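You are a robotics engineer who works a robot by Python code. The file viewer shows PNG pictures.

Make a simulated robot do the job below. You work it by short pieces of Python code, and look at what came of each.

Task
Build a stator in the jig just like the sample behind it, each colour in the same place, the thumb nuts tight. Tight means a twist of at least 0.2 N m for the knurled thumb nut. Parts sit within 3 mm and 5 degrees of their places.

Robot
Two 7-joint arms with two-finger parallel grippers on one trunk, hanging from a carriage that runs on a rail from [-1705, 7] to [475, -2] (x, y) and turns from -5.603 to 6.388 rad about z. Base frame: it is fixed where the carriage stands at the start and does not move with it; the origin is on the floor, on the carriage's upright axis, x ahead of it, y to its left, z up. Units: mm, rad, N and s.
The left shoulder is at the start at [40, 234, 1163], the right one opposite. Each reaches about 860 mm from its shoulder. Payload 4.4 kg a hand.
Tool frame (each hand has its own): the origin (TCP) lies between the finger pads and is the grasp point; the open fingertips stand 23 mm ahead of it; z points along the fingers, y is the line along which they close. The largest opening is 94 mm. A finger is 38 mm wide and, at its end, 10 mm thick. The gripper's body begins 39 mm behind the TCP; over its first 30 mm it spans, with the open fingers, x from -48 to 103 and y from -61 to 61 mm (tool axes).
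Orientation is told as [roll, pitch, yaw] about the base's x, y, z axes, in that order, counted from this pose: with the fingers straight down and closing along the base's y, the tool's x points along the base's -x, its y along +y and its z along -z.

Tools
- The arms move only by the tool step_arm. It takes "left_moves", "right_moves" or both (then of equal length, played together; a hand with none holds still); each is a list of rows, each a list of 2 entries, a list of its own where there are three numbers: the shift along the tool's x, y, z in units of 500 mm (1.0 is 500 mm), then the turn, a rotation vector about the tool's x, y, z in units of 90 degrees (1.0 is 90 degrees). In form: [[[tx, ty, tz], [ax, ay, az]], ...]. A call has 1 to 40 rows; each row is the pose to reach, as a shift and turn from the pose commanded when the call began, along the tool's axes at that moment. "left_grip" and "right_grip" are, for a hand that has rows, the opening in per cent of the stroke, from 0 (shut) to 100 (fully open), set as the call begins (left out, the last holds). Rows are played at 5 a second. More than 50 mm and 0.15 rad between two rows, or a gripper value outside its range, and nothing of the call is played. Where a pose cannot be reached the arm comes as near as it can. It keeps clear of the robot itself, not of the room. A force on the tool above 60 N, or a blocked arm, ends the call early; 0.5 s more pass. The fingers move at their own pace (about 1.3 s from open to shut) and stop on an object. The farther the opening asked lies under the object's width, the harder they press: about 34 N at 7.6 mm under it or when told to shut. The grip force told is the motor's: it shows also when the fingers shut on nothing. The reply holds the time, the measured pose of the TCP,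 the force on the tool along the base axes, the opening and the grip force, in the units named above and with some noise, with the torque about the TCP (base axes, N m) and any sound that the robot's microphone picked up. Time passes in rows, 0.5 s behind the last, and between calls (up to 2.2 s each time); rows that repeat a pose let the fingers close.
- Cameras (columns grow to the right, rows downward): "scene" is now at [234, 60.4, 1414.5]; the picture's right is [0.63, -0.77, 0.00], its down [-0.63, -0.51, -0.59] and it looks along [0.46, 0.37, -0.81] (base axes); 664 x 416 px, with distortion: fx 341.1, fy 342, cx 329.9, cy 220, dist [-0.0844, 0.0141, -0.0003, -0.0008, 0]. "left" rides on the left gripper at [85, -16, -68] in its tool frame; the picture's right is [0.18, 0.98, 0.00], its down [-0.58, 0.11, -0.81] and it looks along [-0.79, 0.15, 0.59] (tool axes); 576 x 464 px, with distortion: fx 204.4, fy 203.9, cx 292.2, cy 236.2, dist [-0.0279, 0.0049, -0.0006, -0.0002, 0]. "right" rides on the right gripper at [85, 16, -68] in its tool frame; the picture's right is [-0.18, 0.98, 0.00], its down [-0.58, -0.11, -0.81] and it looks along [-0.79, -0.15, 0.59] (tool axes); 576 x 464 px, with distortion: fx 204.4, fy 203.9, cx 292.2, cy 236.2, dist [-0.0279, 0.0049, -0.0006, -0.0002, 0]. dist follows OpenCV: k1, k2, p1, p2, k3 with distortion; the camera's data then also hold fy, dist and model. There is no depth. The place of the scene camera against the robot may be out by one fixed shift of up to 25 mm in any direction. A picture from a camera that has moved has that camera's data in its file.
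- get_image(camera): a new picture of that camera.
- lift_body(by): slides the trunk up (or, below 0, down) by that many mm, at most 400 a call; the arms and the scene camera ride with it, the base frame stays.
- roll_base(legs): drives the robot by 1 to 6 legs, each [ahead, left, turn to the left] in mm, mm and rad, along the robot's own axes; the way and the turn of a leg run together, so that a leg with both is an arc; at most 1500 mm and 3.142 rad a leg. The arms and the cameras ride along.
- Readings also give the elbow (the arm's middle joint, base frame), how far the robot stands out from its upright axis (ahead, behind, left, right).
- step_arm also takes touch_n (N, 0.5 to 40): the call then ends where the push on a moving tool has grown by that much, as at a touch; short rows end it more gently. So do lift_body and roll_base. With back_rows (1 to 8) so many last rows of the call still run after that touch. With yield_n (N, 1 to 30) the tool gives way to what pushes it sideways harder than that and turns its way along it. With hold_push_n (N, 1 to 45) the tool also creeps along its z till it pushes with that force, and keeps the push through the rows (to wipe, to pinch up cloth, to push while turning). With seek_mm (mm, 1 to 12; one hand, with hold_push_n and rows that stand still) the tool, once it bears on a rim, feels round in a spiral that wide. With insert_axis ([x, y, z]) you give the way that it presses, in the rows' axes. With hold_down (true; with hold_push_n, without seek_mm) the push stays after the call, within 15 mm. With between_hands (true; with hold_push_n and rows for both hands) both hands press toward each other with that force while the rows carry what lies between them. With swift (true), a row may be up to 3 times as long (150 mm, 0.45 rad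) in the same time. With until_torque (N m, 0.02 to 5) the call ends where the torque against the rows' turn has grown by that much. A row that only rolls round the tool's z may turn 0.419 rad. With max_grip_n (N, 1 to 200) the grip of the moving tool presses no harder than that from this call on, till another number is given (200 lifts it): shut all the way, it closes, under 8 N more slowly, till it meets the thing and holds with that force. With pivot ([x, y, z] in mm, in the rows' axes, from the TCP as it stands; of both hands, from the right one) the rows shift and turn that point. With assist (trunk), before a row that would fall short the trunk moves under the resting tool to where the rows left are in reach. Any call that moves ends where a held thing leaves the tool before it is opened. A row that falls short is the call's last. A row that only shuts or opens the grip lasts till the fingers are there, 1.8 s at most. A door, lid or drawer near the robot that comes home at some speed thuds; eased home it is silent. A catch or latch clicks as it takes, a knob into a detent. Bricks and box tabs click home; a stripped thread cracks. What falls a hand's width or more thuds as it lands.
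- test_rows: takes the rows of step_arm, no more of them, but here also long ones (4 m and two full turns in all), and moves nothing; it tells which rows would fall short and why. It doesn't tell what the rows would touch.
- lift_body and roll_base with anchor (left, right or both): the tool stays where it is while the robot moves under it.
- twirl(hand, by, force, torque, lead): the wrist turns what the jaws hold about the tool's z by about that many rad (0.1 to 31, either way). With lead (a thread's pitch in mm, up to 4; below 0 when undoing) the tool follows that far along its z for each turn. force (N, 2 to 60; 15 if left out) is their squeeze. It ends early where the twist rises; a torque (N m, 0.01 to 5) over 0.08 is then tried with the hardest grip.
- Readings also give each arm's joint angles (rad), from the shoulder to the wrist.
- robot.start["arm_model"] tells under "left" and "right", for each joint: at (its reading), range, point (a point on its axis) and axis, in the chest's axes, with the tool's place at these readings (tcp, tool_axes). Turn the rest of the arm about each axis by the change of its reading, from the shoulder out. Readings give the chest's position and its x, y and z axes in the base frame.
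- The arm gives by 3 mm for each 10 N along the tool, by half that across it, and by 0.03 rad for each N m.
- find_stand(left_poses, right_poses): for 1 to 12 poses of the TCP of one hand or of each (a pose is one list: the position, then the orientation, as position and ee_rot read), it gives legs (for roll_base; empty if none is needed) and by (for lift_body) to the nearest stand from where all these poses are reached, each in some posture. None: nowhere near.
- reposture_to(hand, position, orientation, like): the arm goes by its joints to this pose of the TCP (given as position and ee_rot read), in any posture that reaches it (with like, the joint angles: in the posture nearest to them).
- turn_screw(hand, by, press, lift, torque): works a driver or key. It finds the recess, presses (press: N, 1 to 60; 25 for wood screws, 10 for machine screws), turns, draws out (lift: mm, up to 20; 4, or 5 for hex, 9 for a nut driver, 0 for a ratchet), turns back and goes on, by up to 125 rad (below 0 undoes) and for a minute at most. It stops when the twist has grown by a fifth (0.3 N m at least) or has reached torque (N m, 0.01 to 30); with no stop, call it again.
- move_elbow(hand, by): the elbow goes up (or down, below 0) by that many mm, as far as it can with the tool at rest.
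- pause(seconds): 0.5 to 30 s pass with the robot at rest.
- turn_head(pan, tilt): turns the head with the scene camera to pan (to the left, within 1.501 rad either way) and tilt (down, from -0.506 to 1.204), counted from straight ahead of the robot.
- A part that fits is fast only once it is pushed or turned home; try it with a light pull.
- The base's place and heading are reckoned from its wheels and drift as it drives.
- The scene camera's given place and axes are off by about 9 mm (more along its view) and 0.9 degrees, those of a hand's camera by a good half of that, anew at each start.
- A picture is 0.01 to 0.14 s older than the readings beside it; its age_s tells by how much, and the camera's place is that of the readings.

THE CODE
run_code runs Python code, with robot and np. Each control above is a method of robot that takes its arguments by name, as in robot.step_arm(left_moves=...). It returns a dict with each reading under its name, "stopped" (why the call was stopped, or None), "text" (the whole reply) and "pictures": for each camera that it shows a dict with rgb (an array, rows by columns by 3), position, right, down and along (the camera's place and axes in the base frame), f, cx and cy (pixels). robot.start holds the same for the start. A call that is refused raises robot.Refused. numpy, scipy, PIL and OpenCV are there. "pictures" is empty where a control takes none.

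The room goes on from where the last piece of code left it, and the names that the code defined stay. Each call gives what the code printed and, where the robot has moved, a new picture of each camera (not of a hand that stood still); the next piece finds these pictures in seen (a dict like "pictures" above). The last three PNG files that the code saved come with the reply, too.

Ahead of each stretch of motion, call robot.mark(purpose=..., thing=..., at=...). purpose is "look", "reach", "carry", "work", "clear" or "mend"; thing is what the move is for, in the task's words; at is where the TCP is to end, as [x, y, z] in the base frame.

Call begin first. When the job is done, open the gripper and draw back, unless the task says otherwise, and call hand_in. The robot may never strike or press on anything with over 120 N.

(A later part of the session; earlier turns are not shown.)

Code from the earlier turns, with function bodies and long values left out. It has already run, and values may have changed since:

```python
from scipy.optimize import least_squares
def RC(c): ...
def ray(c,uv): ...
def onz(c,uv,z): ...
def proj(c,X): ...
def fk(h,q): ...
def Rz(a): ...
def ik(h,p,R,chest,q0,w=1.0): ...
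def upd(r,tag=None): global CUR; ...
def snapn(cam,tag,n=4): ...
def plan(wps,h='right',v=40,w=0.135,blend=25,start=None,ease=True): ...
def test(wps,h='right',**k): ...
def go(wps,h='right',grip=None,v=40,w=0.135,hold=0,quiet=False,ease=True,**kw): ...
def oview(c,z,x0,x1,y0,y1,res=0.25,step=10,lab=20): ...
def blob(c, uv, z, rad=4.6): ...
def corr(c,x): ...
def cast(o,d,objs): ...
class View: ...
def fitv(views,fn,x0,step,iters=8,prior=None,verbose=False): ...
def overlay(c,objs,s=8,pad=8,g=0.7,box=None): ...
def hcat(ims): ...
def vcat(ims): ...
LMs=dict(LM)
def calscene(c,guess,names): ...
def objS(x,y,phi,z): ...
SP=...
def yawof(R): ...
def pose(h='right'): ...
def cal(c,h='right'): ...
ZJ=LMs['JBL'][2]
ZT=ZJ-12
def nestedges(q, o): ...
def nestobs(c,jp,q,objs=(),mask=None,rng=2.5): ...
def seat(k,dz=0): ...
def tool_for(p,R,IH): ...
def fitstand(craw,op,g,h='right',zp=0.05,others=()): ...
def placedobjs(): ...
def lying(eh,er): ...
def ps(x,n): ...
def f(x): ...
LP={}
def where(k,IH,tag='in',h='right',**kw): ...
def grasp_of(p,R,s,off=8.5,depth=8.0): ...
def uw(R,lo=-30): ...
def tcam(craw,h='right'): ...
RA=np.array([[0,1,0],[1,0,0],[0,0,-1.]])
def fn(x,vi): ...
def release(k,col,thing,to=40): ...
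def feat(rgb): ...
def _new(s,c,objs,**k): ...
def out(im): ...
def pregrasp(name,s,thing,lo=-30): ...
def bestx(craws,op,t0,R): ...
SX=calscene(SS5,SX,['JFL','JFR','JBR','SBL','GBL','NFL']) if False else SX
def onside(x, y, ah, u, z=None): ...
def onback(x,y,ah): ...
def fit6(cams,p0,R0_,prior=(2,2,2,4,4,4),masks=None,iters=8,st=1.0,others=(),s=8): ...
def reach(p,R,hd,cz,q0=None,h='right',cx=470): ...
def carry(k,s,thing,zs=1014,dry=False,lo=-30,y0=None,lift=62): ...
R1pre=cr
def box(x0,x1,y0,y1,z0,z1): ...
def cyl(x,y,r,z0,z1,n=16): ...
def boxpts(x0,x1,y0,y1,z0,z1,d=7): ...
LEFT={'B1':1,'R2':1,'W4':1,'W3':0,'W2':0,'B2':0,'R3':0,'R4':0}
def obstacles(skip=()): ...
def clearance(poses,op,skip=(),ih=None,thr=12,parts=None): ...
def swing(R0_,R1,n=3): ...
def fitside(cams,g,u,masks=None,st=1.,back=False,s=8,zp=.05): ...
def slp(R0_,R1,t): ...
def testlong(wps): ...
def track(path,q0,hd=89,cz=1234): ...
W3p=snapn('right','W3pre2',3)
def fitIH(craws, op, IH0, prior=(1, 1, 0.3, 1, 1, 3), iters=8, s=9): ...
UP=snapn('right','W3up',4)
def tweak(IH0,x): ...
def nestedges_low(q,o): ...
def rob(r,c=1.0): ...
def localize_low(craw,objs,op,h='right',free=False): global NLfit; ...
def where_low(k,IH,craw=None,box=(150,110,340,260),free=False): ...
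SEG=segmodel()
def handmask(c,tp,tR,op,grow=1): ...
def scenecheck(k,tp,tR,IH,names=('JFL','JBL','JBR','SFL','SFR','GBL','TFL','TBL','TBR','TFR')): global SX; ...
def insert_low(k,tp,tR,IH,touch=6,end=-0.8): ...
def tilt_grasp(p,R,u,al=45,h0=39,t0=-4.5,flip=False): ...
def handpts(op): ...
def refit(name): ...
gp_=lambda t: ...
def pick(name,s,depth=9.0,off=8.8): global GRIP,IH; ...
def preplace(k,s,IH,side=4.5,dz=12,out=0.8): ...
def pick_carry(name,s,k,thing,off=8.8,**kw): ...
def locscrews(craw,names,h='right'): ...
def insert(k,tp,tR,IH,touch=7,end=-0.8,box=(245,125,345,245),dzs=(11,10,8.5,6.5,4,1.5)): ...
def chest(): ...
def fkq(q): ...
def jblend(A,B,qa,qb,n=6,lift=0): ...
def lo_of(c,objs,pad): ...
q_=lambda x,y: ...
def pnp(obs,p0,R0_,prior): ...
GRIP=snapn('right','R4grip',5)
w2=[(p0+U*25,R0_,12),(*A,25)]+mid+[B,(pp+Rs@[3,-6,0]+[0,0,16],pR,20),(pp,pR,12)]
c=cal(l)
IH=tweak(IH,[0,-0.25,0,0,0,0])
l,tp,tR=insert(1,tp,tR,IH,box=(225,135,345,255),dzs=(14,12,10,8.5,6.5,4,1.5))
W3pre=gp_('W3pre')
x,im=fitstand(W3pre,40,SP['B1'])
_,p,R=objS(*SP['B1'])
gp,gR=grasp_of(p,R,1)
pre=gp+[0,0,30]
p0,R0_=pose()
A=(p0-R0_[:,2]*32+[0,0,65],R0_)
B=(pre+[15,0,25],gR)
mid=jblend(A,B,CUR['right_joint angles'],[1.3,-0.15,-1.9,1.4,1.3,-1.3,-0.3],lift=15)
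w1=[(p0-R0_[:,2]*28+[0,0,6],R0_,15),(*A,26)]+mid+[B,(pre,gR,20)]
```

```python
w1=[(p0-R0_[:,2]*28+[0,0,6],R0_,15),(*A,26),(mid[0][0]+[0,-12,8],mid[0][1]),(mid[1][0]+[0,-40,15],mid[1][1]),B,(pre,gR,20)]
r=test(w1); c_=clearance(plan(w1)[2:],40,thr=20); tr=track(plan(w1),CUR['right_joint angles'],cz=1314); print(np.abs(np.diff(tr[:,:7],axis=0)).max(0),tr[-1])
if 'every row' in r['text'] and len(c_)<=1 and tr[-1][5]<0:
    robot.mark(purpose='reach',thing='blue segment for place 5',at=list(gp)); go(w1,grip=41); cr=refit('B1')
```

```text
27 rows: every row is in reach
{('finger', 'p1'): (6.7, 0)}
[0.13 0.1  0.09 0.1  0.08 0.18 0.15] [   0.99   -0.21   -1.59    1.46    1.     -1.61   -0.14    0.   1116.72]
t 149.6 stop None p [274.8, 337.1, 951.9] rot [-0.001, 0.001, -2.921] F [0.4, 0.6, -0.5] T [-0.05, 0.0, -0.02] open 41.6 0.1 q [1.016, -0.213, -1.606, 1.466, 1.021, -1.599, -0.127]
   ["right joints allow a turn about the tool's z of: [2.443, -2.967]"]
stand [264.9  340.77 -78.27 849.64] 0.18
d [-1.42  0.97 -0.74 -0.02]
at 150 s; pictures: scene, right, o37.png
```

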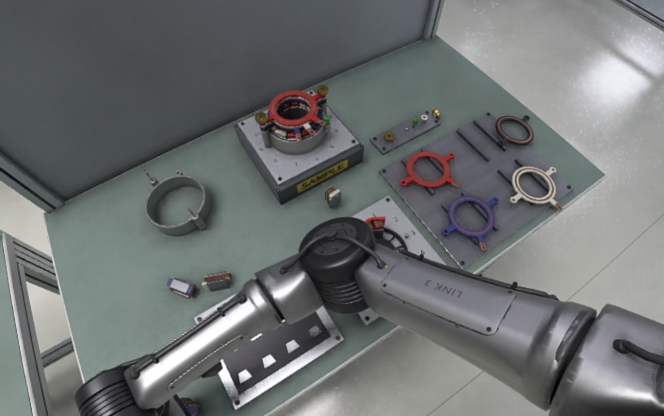

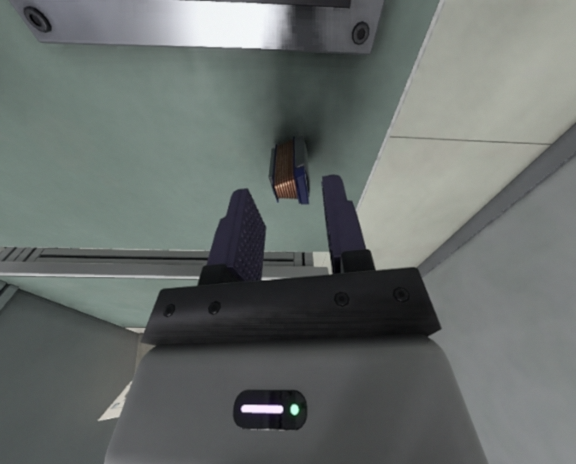

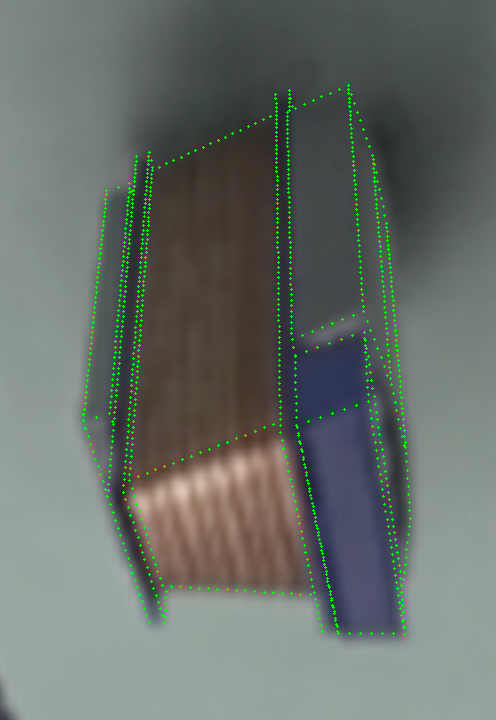

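```python
NP=np.array([37.5,56.3,1.9,7.0,63.85])
def fitnest(c,jp0,objs=(),mask=None,prior=(2,2,0.8,0.002),verbose=True,edges=True):
    jp=np.array(jp0,float); H,W=c['rgb'].shape[:2]; sc=[]
    for n in('JFL','JBL','JBR','JFR'):
        uv=proj(c,LMs[n]); ring=LMs[n]+9*np.array([[1,0,0],[-1,0,0],[0,1,0],[0,-1,0],[0,0,0]]); u=proj(c,ring)
        if ((LMs[n]-c['position'])@RC(c))[2]<20 or (u<3).any() or (u[:,0]>W-4).any() or (u[:,1]>H-4).any(): continue
        if mask is not None and (mask[u[:,1].round().astype(int),u[:,0].round().astype(int)]==0).any(): continue
        if len(objs) and (cast(np.array(c['position']),ray(c,u),objs)[0]>0).any(): continue
        b,rad=blob(c,uv,ZJ)
        if 4.3<rad<5.9: sc.append((Rz(-jp0[3])@(LMs[n]-jp0[:3]),b,n))
    for rng in(3,1.5):
        ok,e,nv,st,o=nestobs(c,jp,NP,objs,mask,rng); ok&=edges; Pj=nestedges(NP,o)[0][ok]; w=np.minimum(st[ok]/30,1)
        f=lambda x:np.r_[rob(((proj(c,Pj@Rz(x[3]).T+x[:3])-e[ok])*nv[ok]).sum(1)*w/0.8) if ok.any() else [],np.concatenate([rob((proj(c,Rz(x[3])@a+x[:3])-b)/0.3) for a,b,_ in sc]+[[]]),(x-jp0)/np.array(prior)]
        s=least_squares(f,jp,x_scale=[1,1,1,.01]); jp=s.x
    if verbose: print('nest',np.round(jp[:3]-jp0[:3],2),round(np.degrees(jp[3]),2),'n',ok.sum(),'screws',{n:np.round(proj(c,Rz(jp[3])@a+jp[:3])-b,1).tolist() for a,b,n in sc})
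    return jp
l,tp,tR=pick_carry('B1',1,5,'blue segment to place 5')
```

```text
t 151.5 stop None p [273.8, 338.2, 918.8] rot [-0.002, -0.001, -2.939] F [0.3, 0.4, 0.5] T [0.0, 0.0, 0.01] open 29.4 33.8 q [0.97, -0.216, -1.639, 1.396, 0.981, -1.539, -0.147]
   ["right joints allow a turn about the tool's z of: [2.443, -2.967]"]
IH [-11.34  -3.    70.24] expected -10.44372713696092
t 157.0 stop None p [775.6, 362.8, 943.7] rot [0.002, -0.004, -2.621] F [-0.5, 0.5, -1.9] T [0.01, 0.0, 0.0] open 29.4 33.8 q [0.997, 1.122, -1.553, 2.138, 1.084, -1.293, -1.028]
   ["right joints allow a turn about the tool's z of: [4.189, -2.094]"]
nest [-1.25 -0.97 -0.82] -0.08 n 86 screws {'JFR': [0.1, 0.4]}
seg err [ 0.04  4.55 11.26] [-0.28 -0.25 -0.03]
again x -11.439290894886918
at 157 s; pictures: scene, right, o38.png
```

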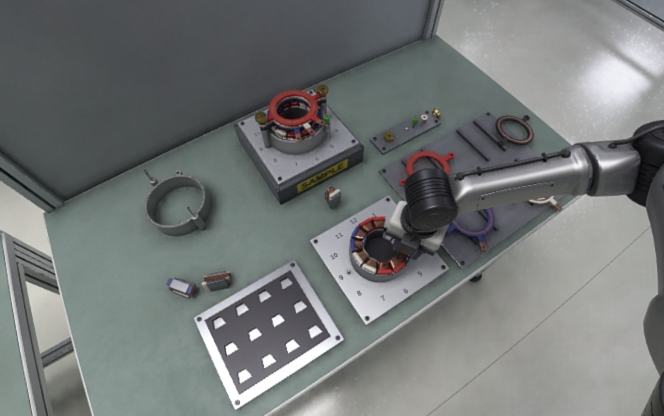

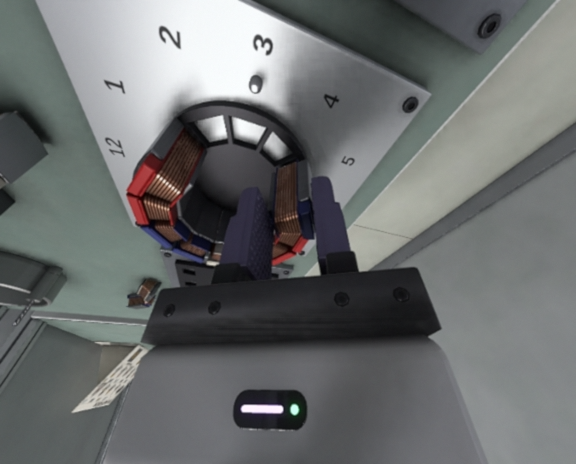

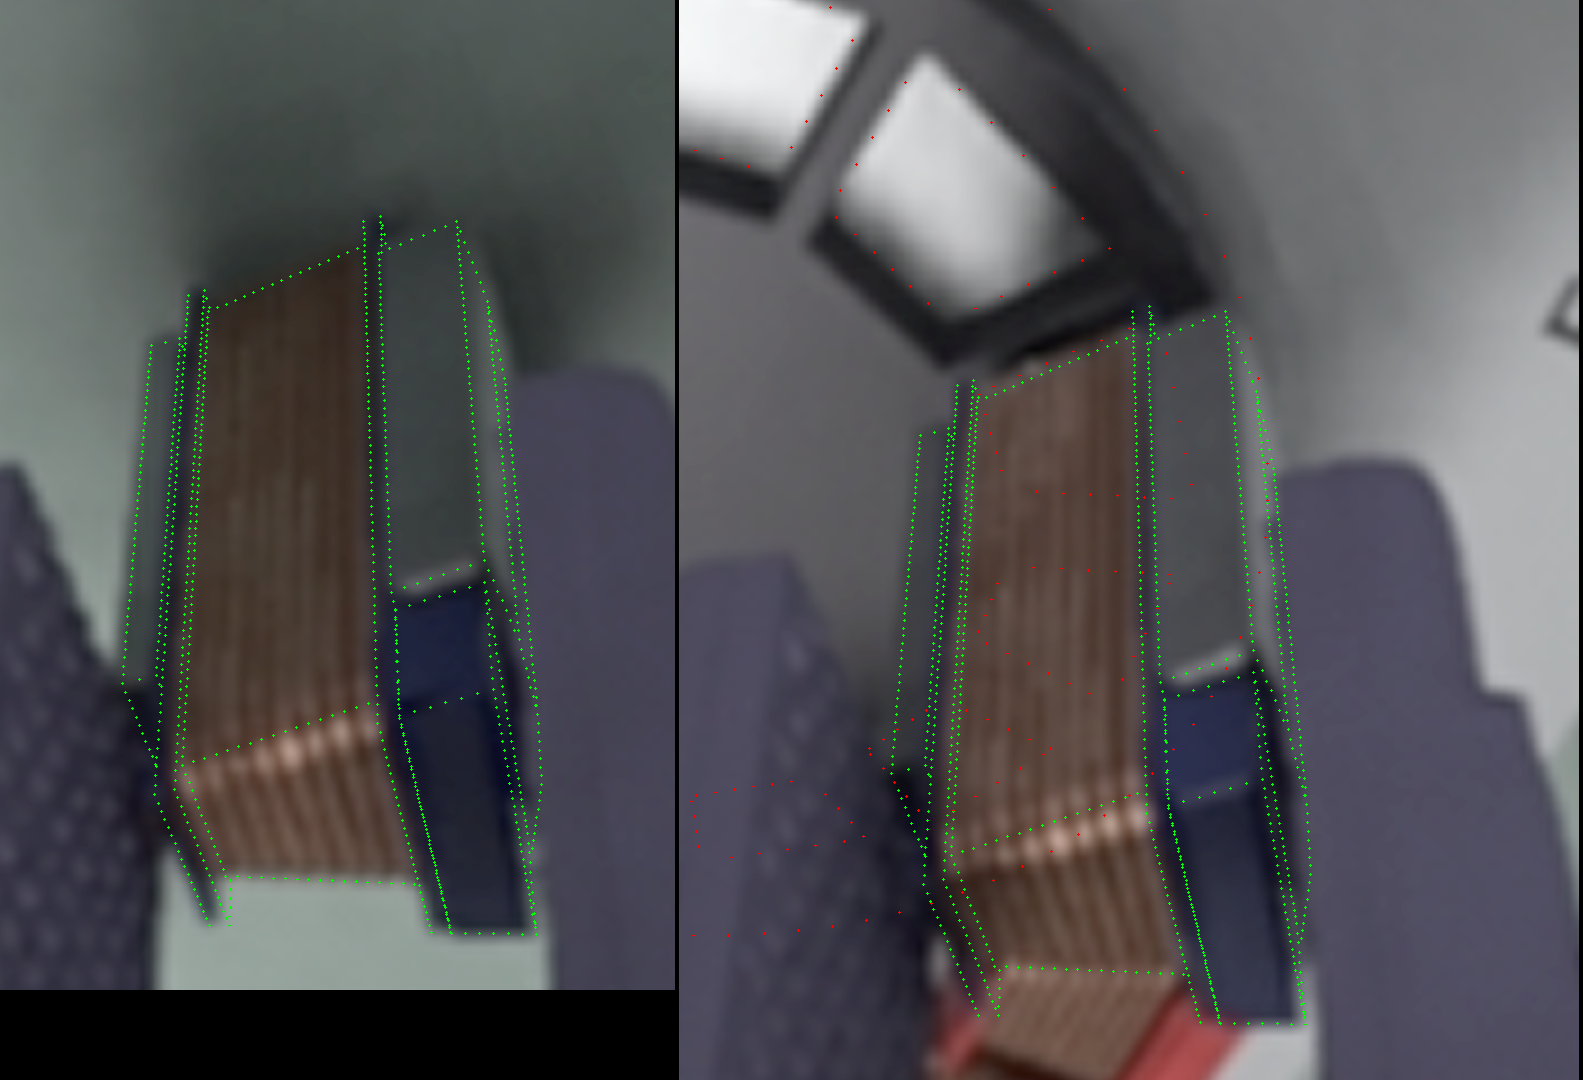

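```python
IH=(np.array([-11.0,-3.2,70.0]),RA)
l,tp,tR=insert(5,tp,tR,IH)
```

```text
t 158.7 stop None p [770.4, 358.0, 932.7] rot [-0.003, 0.003, -2.619] F [-0.1, 0.4, -2.9] T [0.0, -0.02, 0.04] open 29.4 34.2 q [0.974, 1.105, -1.564, 2.131, 1.045, -1.281, -1.005]
   ["right joints allow a turn about the tool's z of: [4.189, -2.094]"]
nest [-0.84 -1.53  0.34] -0.04 n 82 screws {'JFR': [0.0, 0.6]}
seg err [-0.85 -0.03 -0.28] [ 0.35  0.18 -0.05]
at 159 s; pictures: scene, right, o39.png
```

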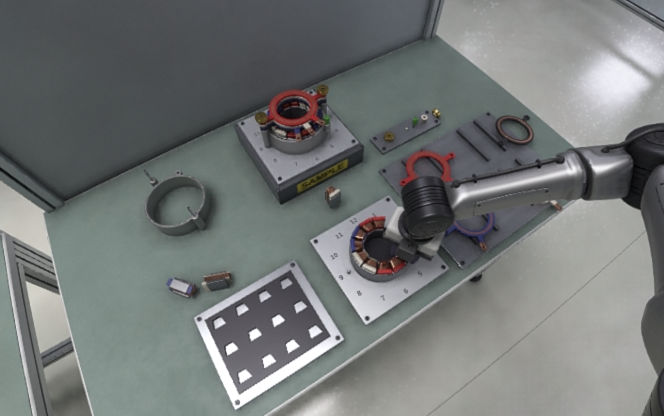

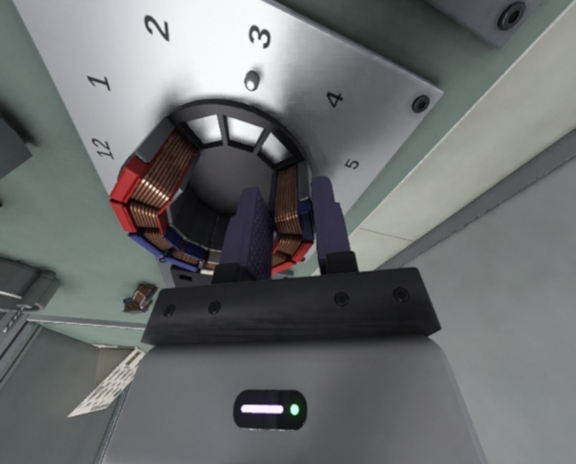

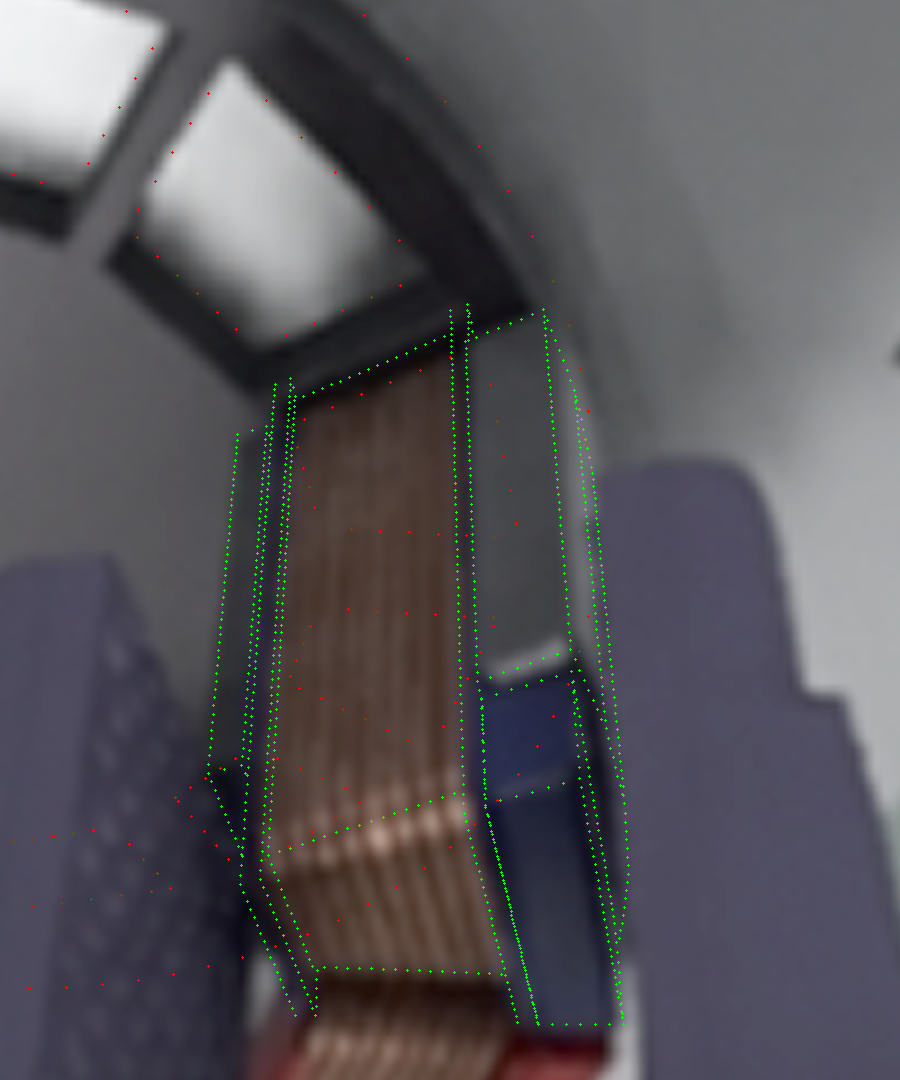

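```python
release(5,'B','blue segment at place 5',to=39)
_,p,R=objS(*SP['W4']); gp,gR=grasp_of(p,R,1,off=-8.8); pre=gp+[0,0,30]; p0,R0_=pose()
w1=[(p0+[0,0,42],R0_,22),(pre+[5,-25,20],gR),(pre,gR,20)]
test(w1); c_=clearance(plan(w1)[1:]+[(gp,gR)],41,['W4'],thr=15)
robot.mark(purpose='reach',thing='white segment for place 2',at=list(gp)); go(w1); cr=refit('W4')
```

```text
t 159.5 stop None p [770.4, 358.1, 932.7] rot [-0.003, 0.003, -2.619] F [-0.8, 0.9, 0.2] T [-0.03, 0.01, 0.0] open 39.5 0.1 q [0.974, 1.103, -1.564, 2.131, 1.044, -1.281, -1.005]
   ["right joints allow a turn about the tool's z of: [4.189, -2.094]"]
10 rows: every row is in reach
{}
t 162.0 stop None p [715.1, 566.1, 950.5] rot [0.008, -0.005, -3.011] F [-0.4, -0.3, 0.7] T [-0.01, 0.02, -0.03] open 39.5 0.0 q [1.131, 0.658, -1.44, 1.435, 1.253, -1.391, -0.937]
   ["right joints allow a turn about the tool's z of: [5.061, -2.094]"]
stand [724.21 569.5  -82.61 849.69] 0.14
d [-0.42 -0.04  0.26 -0.01]
at 162 s; pictures: scene, right, o40.png
```

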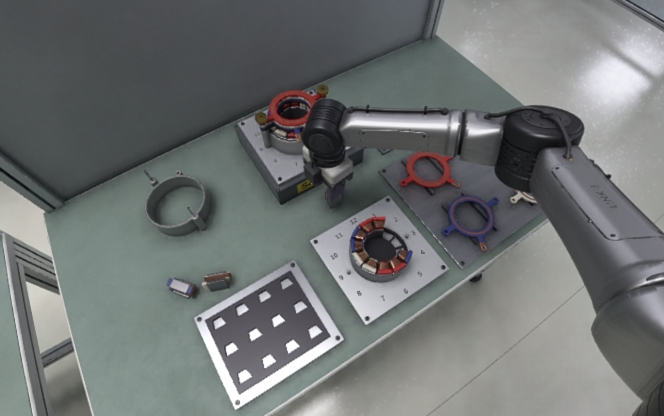

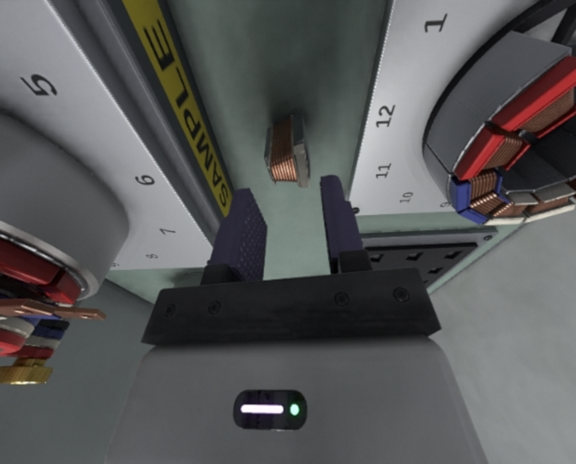

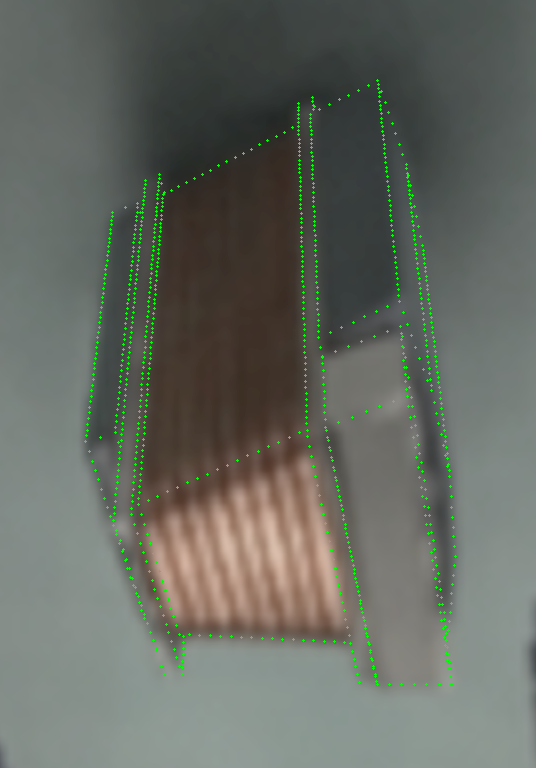

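```python
im1=pick('W4',1,depth=8.2,off=-9.5); im1=overlay(tcam(GRIP),[(SEG,*IH)],9,box=(250,115,335,235))
r=carry(2,-1,'white segment to place 2')
l,tp,tR,im=where(2,IH,box=(235,95,345,235)); out(hcat([im1,im]))
```

```text
t 164.1 stop None p [715.1, 564.9, 921.6] rot [-0.008, 0.003, -3.016] F [-0.5, -0.3, 3.9] T [0.02, -0.01, -0.01] open 24.2 33.9 q [1.105, 0.641, -1.475, 1.396, 1.223, -1.321, -0.934]
   ["right joints allow a turn about the tool's z of: [5.061, -2.094]"]
IH [ 8.84 -3.   72.25] expected 8.974960887377414
t 166.2 stop stopped in row 9 (right hand): the held thing left the tool; the commanded pose is now the measured one p [732.2, 531.1, 1012.8] rot [-0.002, -0.002, -2.593] F [-0.2, -0.7, -1.2] T [0.06, -0.01, 0.0] open 0.1 24.5 q [1.206, 0.799, -1.438, 1.677, 1.306, -1.466, -1.264]
   ["right joints allow a turn about the tool's z of: [4.363, -1.745]", 'stopped in row 9 (right hand): the held thing left the tool; the commanded pose is now the measured one']
nest [ 0.06 -0.28  0.48] -0.06 n 83 screws {'JFR': [-0.5, 0.3]}
seg err [ 24.47 121.25  77.16] [  0.     0.01 -88.38]
at 166 s; pictures: scene, right, o41.png
```

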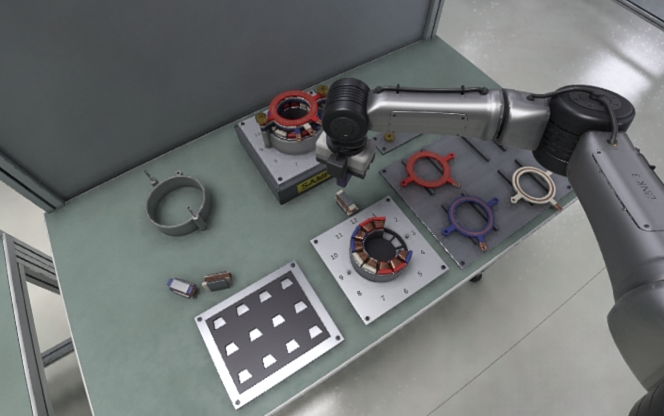

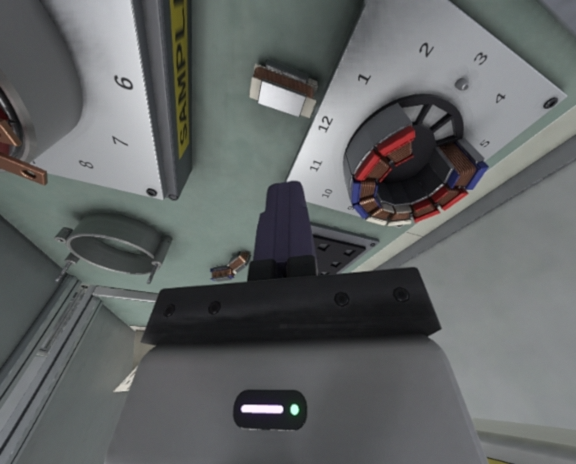

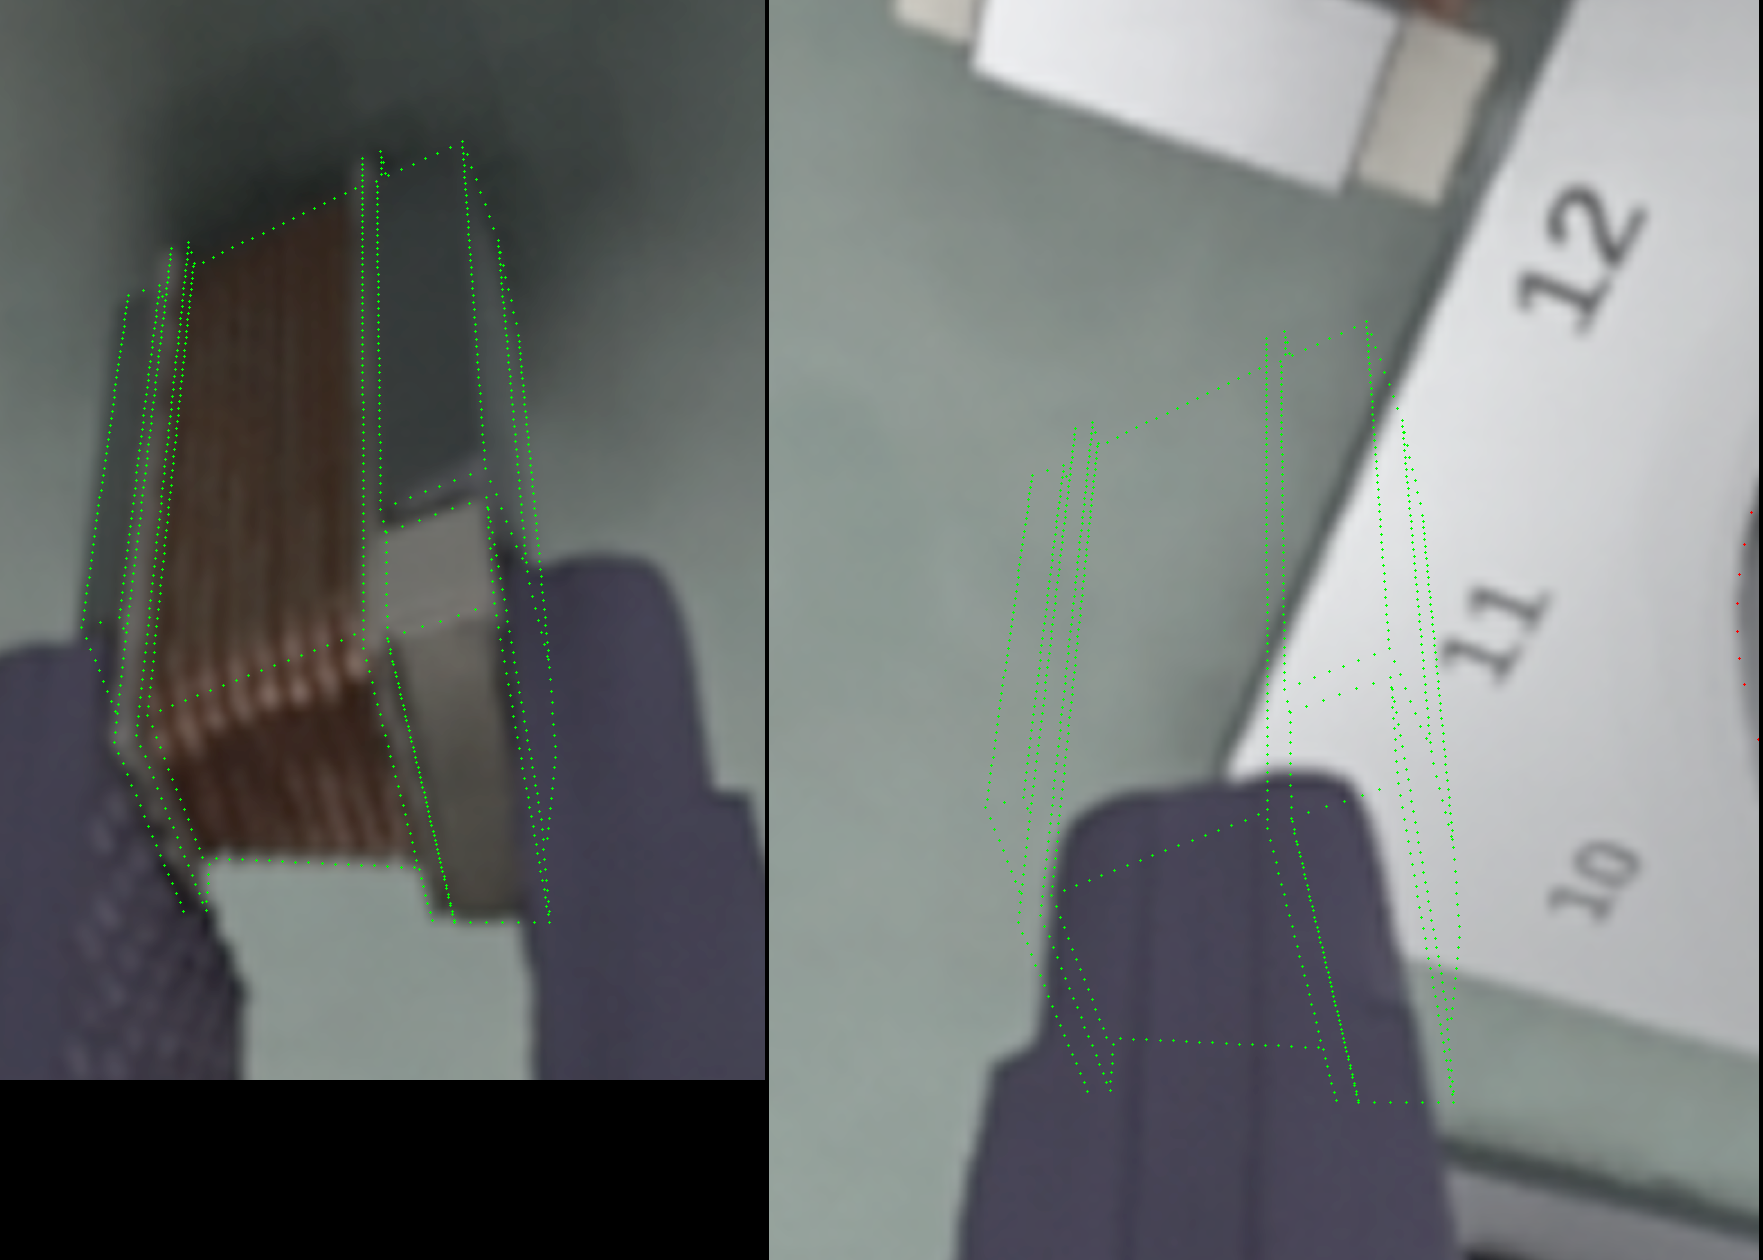

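```python
HD2=snapn('right','drop2',5); l=locscrews(HD2,['JFR','SFL']); c=cal(l); sc=snapn('scene','drop2',6); SX=calscene(sc,SX,['JFL','JBL','JBR','JFR','SFL','GBL','TFL','TBL','TBR','TFR']); cs2=corr(sc,SX)
print(onz(c,(258,88),ZT+28),onz(c,(311,106),ZT+28))
def onback(x,y,ah,roll=0):
    eh=np.array([np.cos(np.radians(ah)),np.sin(np.radians(ah)),0]); R=lying(eh,[0,0,-1])@Rz(np.radians(roll)); return np.array([x,y,ZT+14.9])-R@[3,0,28],R
def fitback(cams,g,masks=None,st=1.,s=8):
    fn=lambda x,vi:[(SEG,*onback(*x))]
    vs=[View(c,fn(g,0),pad=5,ss=2,mask=None if masks is None else masks[i]) for i,c in enumerate(cams)]
    x,sd=fitv(vs,fn,g,np.array([.4,.4,1.2,1.2])*st,iters=12,prior=[3,3,5,3]); print('back',x,[round(v.cost,2) for v in vs])
    return x,hcat([overlay(c,fn(x,0),s,5) for c in cams])
a,b=onz(c,(258,88),ZT+28),onz(c,(311,106),ZT+28); m=(a+b)/2
W4x,im=fitback([c,cs2],[m[0],m[1],np.degrees(np.arctan2(*(b-a)[1::-1])),0],st=1.5); out(im); LP['W4']=onback(*W4x); LEFT['W4']=0
B2x,im=fitback([cal(W3p),cal(UP),cal(R1pre)][:2],[344,558,128,0],st=1.3); LP['B2']=onback(*B2x)
W2x,im2=fitside([cal(W3p),cal(UP)],[415.5,530.2,160],1); LP['W2']=onside(*W2x[:3],1); out(vcat([im,im2]))
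c=cal(l); out(overlay(c,placedobjs(),7,6))
```

```text
screws shift [ 0.55 -0.9   0.07] [-0.    0.18 -0.1  -0.18]
[  0.85  15.39 -10.15] [ 0.79 -0.91  0.45] [-0.03 -0.09 -0.01  0.04  0.04 -0.13  0.01  0.13 -0.03  0.07 -0.    0.05  0.09 -0.03 -0.06 -0.01 -0.09 -0.14  0.06  0.1 ]
[749.78 566.87 877.71] [752.84 518.87 877.71]
back [750.21 545.34 -87.25   4.4 ] [0.08, 0.09]
back [343.97 559.09 128.53  -2.69] [0.18, 0.14]
side [413.6  532.01 159.78 849.7 ] [0.18, 0.14]
at 166 s; pictures: o42.png, o43.png, o44.png
```

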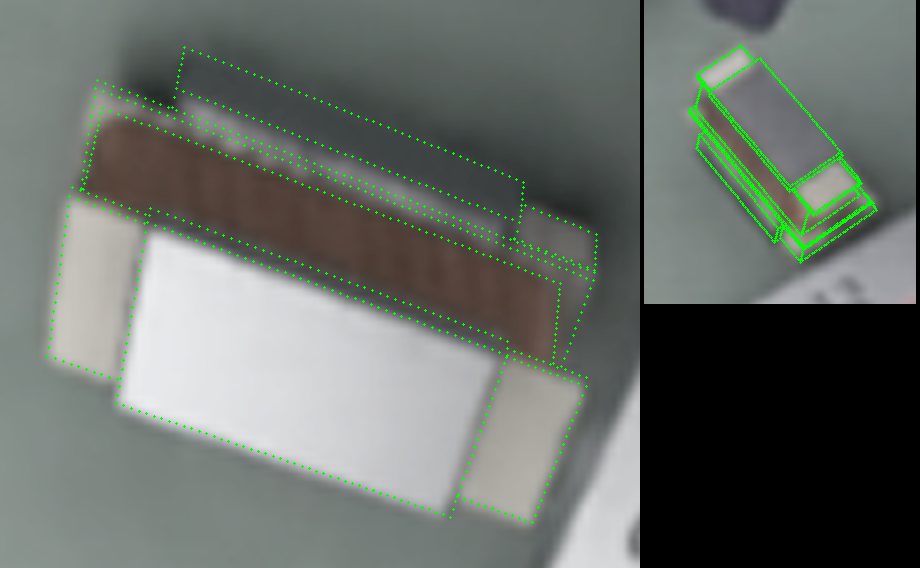

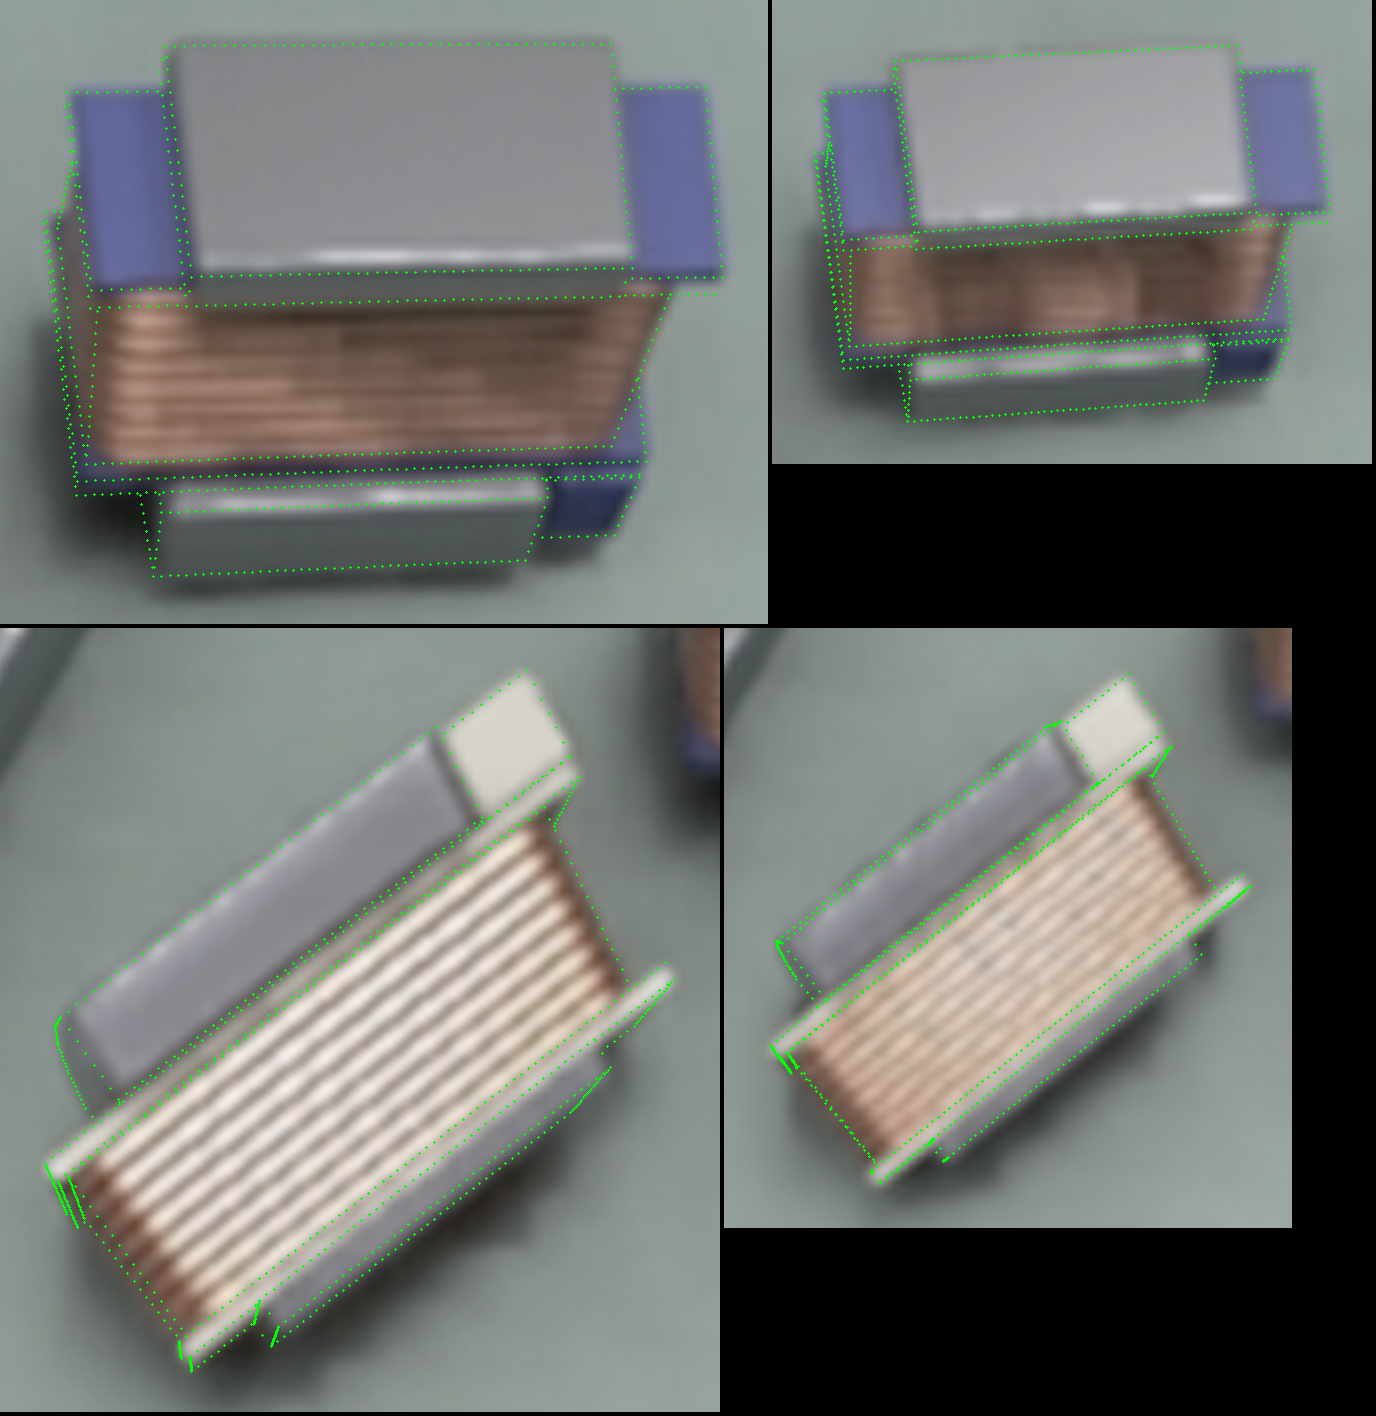

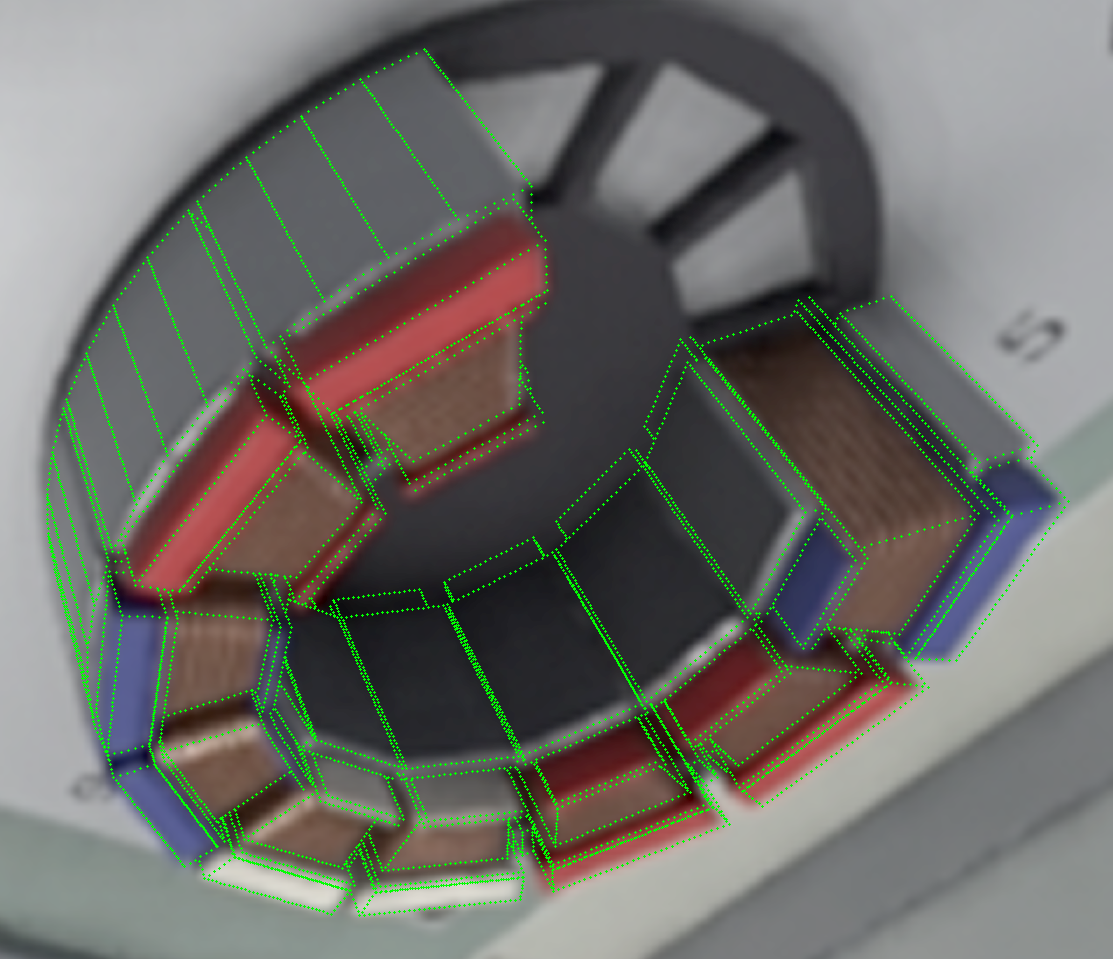

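```python
def back_grasp(p,R,hc=31,rt=63.8):
    er,et,eh=R.T; z=er; x=eh; return p+er*(rt-23-47)+eh*hc,np.c_[x,np.cross(z,x),z]
LP['W4']=onback(*W4x[:3],0); LP['B2']=onback(*B2x[:3],0)
gp,gR=back_grasp(*LP['W4']); print(gp,yawof(gR)); clearance([(gp,gR)],46,['W4'],thr=25); print(reach(gp,gR,89,1314))
for (x,y,phi) in((602,272,90),(700,270,90),(800,270,90),(860,272,90),(860,272,110)):
    sp,sR=back_grasp(*objS(x,y,phi,ZT)[1:]); print(x,phi,sp); clearance([(sp,sR)],46,['W4'],thr=25)
    for q0 in([0.3,0.9,-1.2,1.9,0.3,-1.2,-2],[0.3,0.9,-1.2,1.9,-1.3,1.2,0],[0.3,1.2,-1.5,2.1,2,1.2,1]):
        q,e=ik('right',sp,sR,chest(),np.array(q0),w=2); print('   ',q,round(e,1),(Rz(chest()[1])@fk('right',q)[2][3]+chest()[0]).round())
c=cs2; print(onz(c,(400,287),ZT),onz(c,(300,361),ZT))
out(oview(cs2,ZT,540,900,215,330,0.25))
```

```text
[750.35 542.35 873.81] 92.74653118941026
{('finger', 'table'): (1.1, 0), ('finger', 'jig'): (14.6, 0), ('cam', 'p11'): (9.7, 0), ('cam', 'p10'): (20.4, 0), ('cam', 'p12'): (9.7, 0), ('cam', 'p1'): (9.7, 0)}
(array([ 0.73,  0.61, -0.97,  1.37,  0.92, -1.48,  0.52]), np.float64(0.0028284187879448353))
602 90 [602.   265.8  880.71]
{('finger', 'table'): (11.2, 0), ('finger', 'jig'): (0.0, 0), ('finger', 'tray'): (2.0, 0), ('rail', 'table'): (23.2, 0)}
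    [ 0.2   0.64 -1.62  1.94 -1.4  -1.55 -1.29] 0.0 [ 906.   91. 1001.]
    [-0.61  0.21 -0.51  1.94 -2.1  -0.6  -1.1 ] 0.0 [ 765. -156.  994.]
    [ 0.11  0.64 -1.52  1.94  1.7   1.47  1.84] 0.0 [906.  68. 997.]
700 90 [700.   263.8  880.71]
{('finger', 'table'): (12.0, 0), ('finger', 'jig'): (0.2, 0)}
    [ 0.16  0.88 -1.58  1.98 -1.44 -1.49 -1.1 ] 0.0 [ 975.   71. 1055.]
    [-0.66  0.4  -0.37  1.98 -2.06 -0.59 -0.93] 0.0 [ 839. -160. 1020.]
    [ 0.12  0.88 -1.52  1.98  1.69  1.46  2.03] 0.0 [ 975.   62. 1053.]
800 90 [800.   263.8  880.71]
{('finger', 'table'): (12.0, 0), ('finger', 'jig'): (0.2, 0)}
    [ 0.15  1.09 -1.56  1.95 -1.46 -1.45 -0.86] 0.0 [1024.   59. 1115.]
    [-0.71  0.62 -0.26  1.95 -2.03 -0.65 -0.7 ] 0.0 [ 913. -148. 1058.]
    [ 0.14  1.09 -1.55  1.95  1.67  1.44  2.28] 0.0 [1024.   57. 1115.]
860 90 [860.   265.8  880.71]
{('finger', 'table'): (11.2, 0), ('finger', 'jig'): (0.0, 0), ('finger', 'ringplate'): (-8.8, 0), ('rail', 'table'): (23.2, 0)}
    [ 0.15  1.19 -1.55  1.88 -1.48 -1.43 -0.69] 0.0 [1042.   54. 1148.]
    [-0.67  0.89 -0.38  1.88 -1.86 -0.86 -0.63] 0.0 [ 986. -101. 1102.]
    [ 0.16  1.19 -1.56  1.88  1.66  1.43  2.45] 0.0 [1042.   55. 1148.]
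860 110 [862.12 266.17 880.71]
{('finger', 'table'): (11.0, 0), ('finger', 'jig'): (7.1, 0), ('finger', 'ringplate'): (-10.0, 0), ('rail', 'table'): (5.0, 0), ('body', 'table'): (19.8, 0)}
    [ 0.31  1.26 -1.71  1.79 -1.78 -1.27 -0.46] 0.1 [1053.   67. 1175.]
    [-0.28  1.22 -0.98  1.79 -1.95 -1.06 -0.39] 0.0 [1047.    3. 1160.]
    [ 0.31  1.26 -1.71  1.79  1.36  1.27  2.68] 0.0 [1053.   67. 1175.]
[735.43 314.28 849.71] [482.5  301.14 849.71]
at 166 s; pictures: o45.png
```

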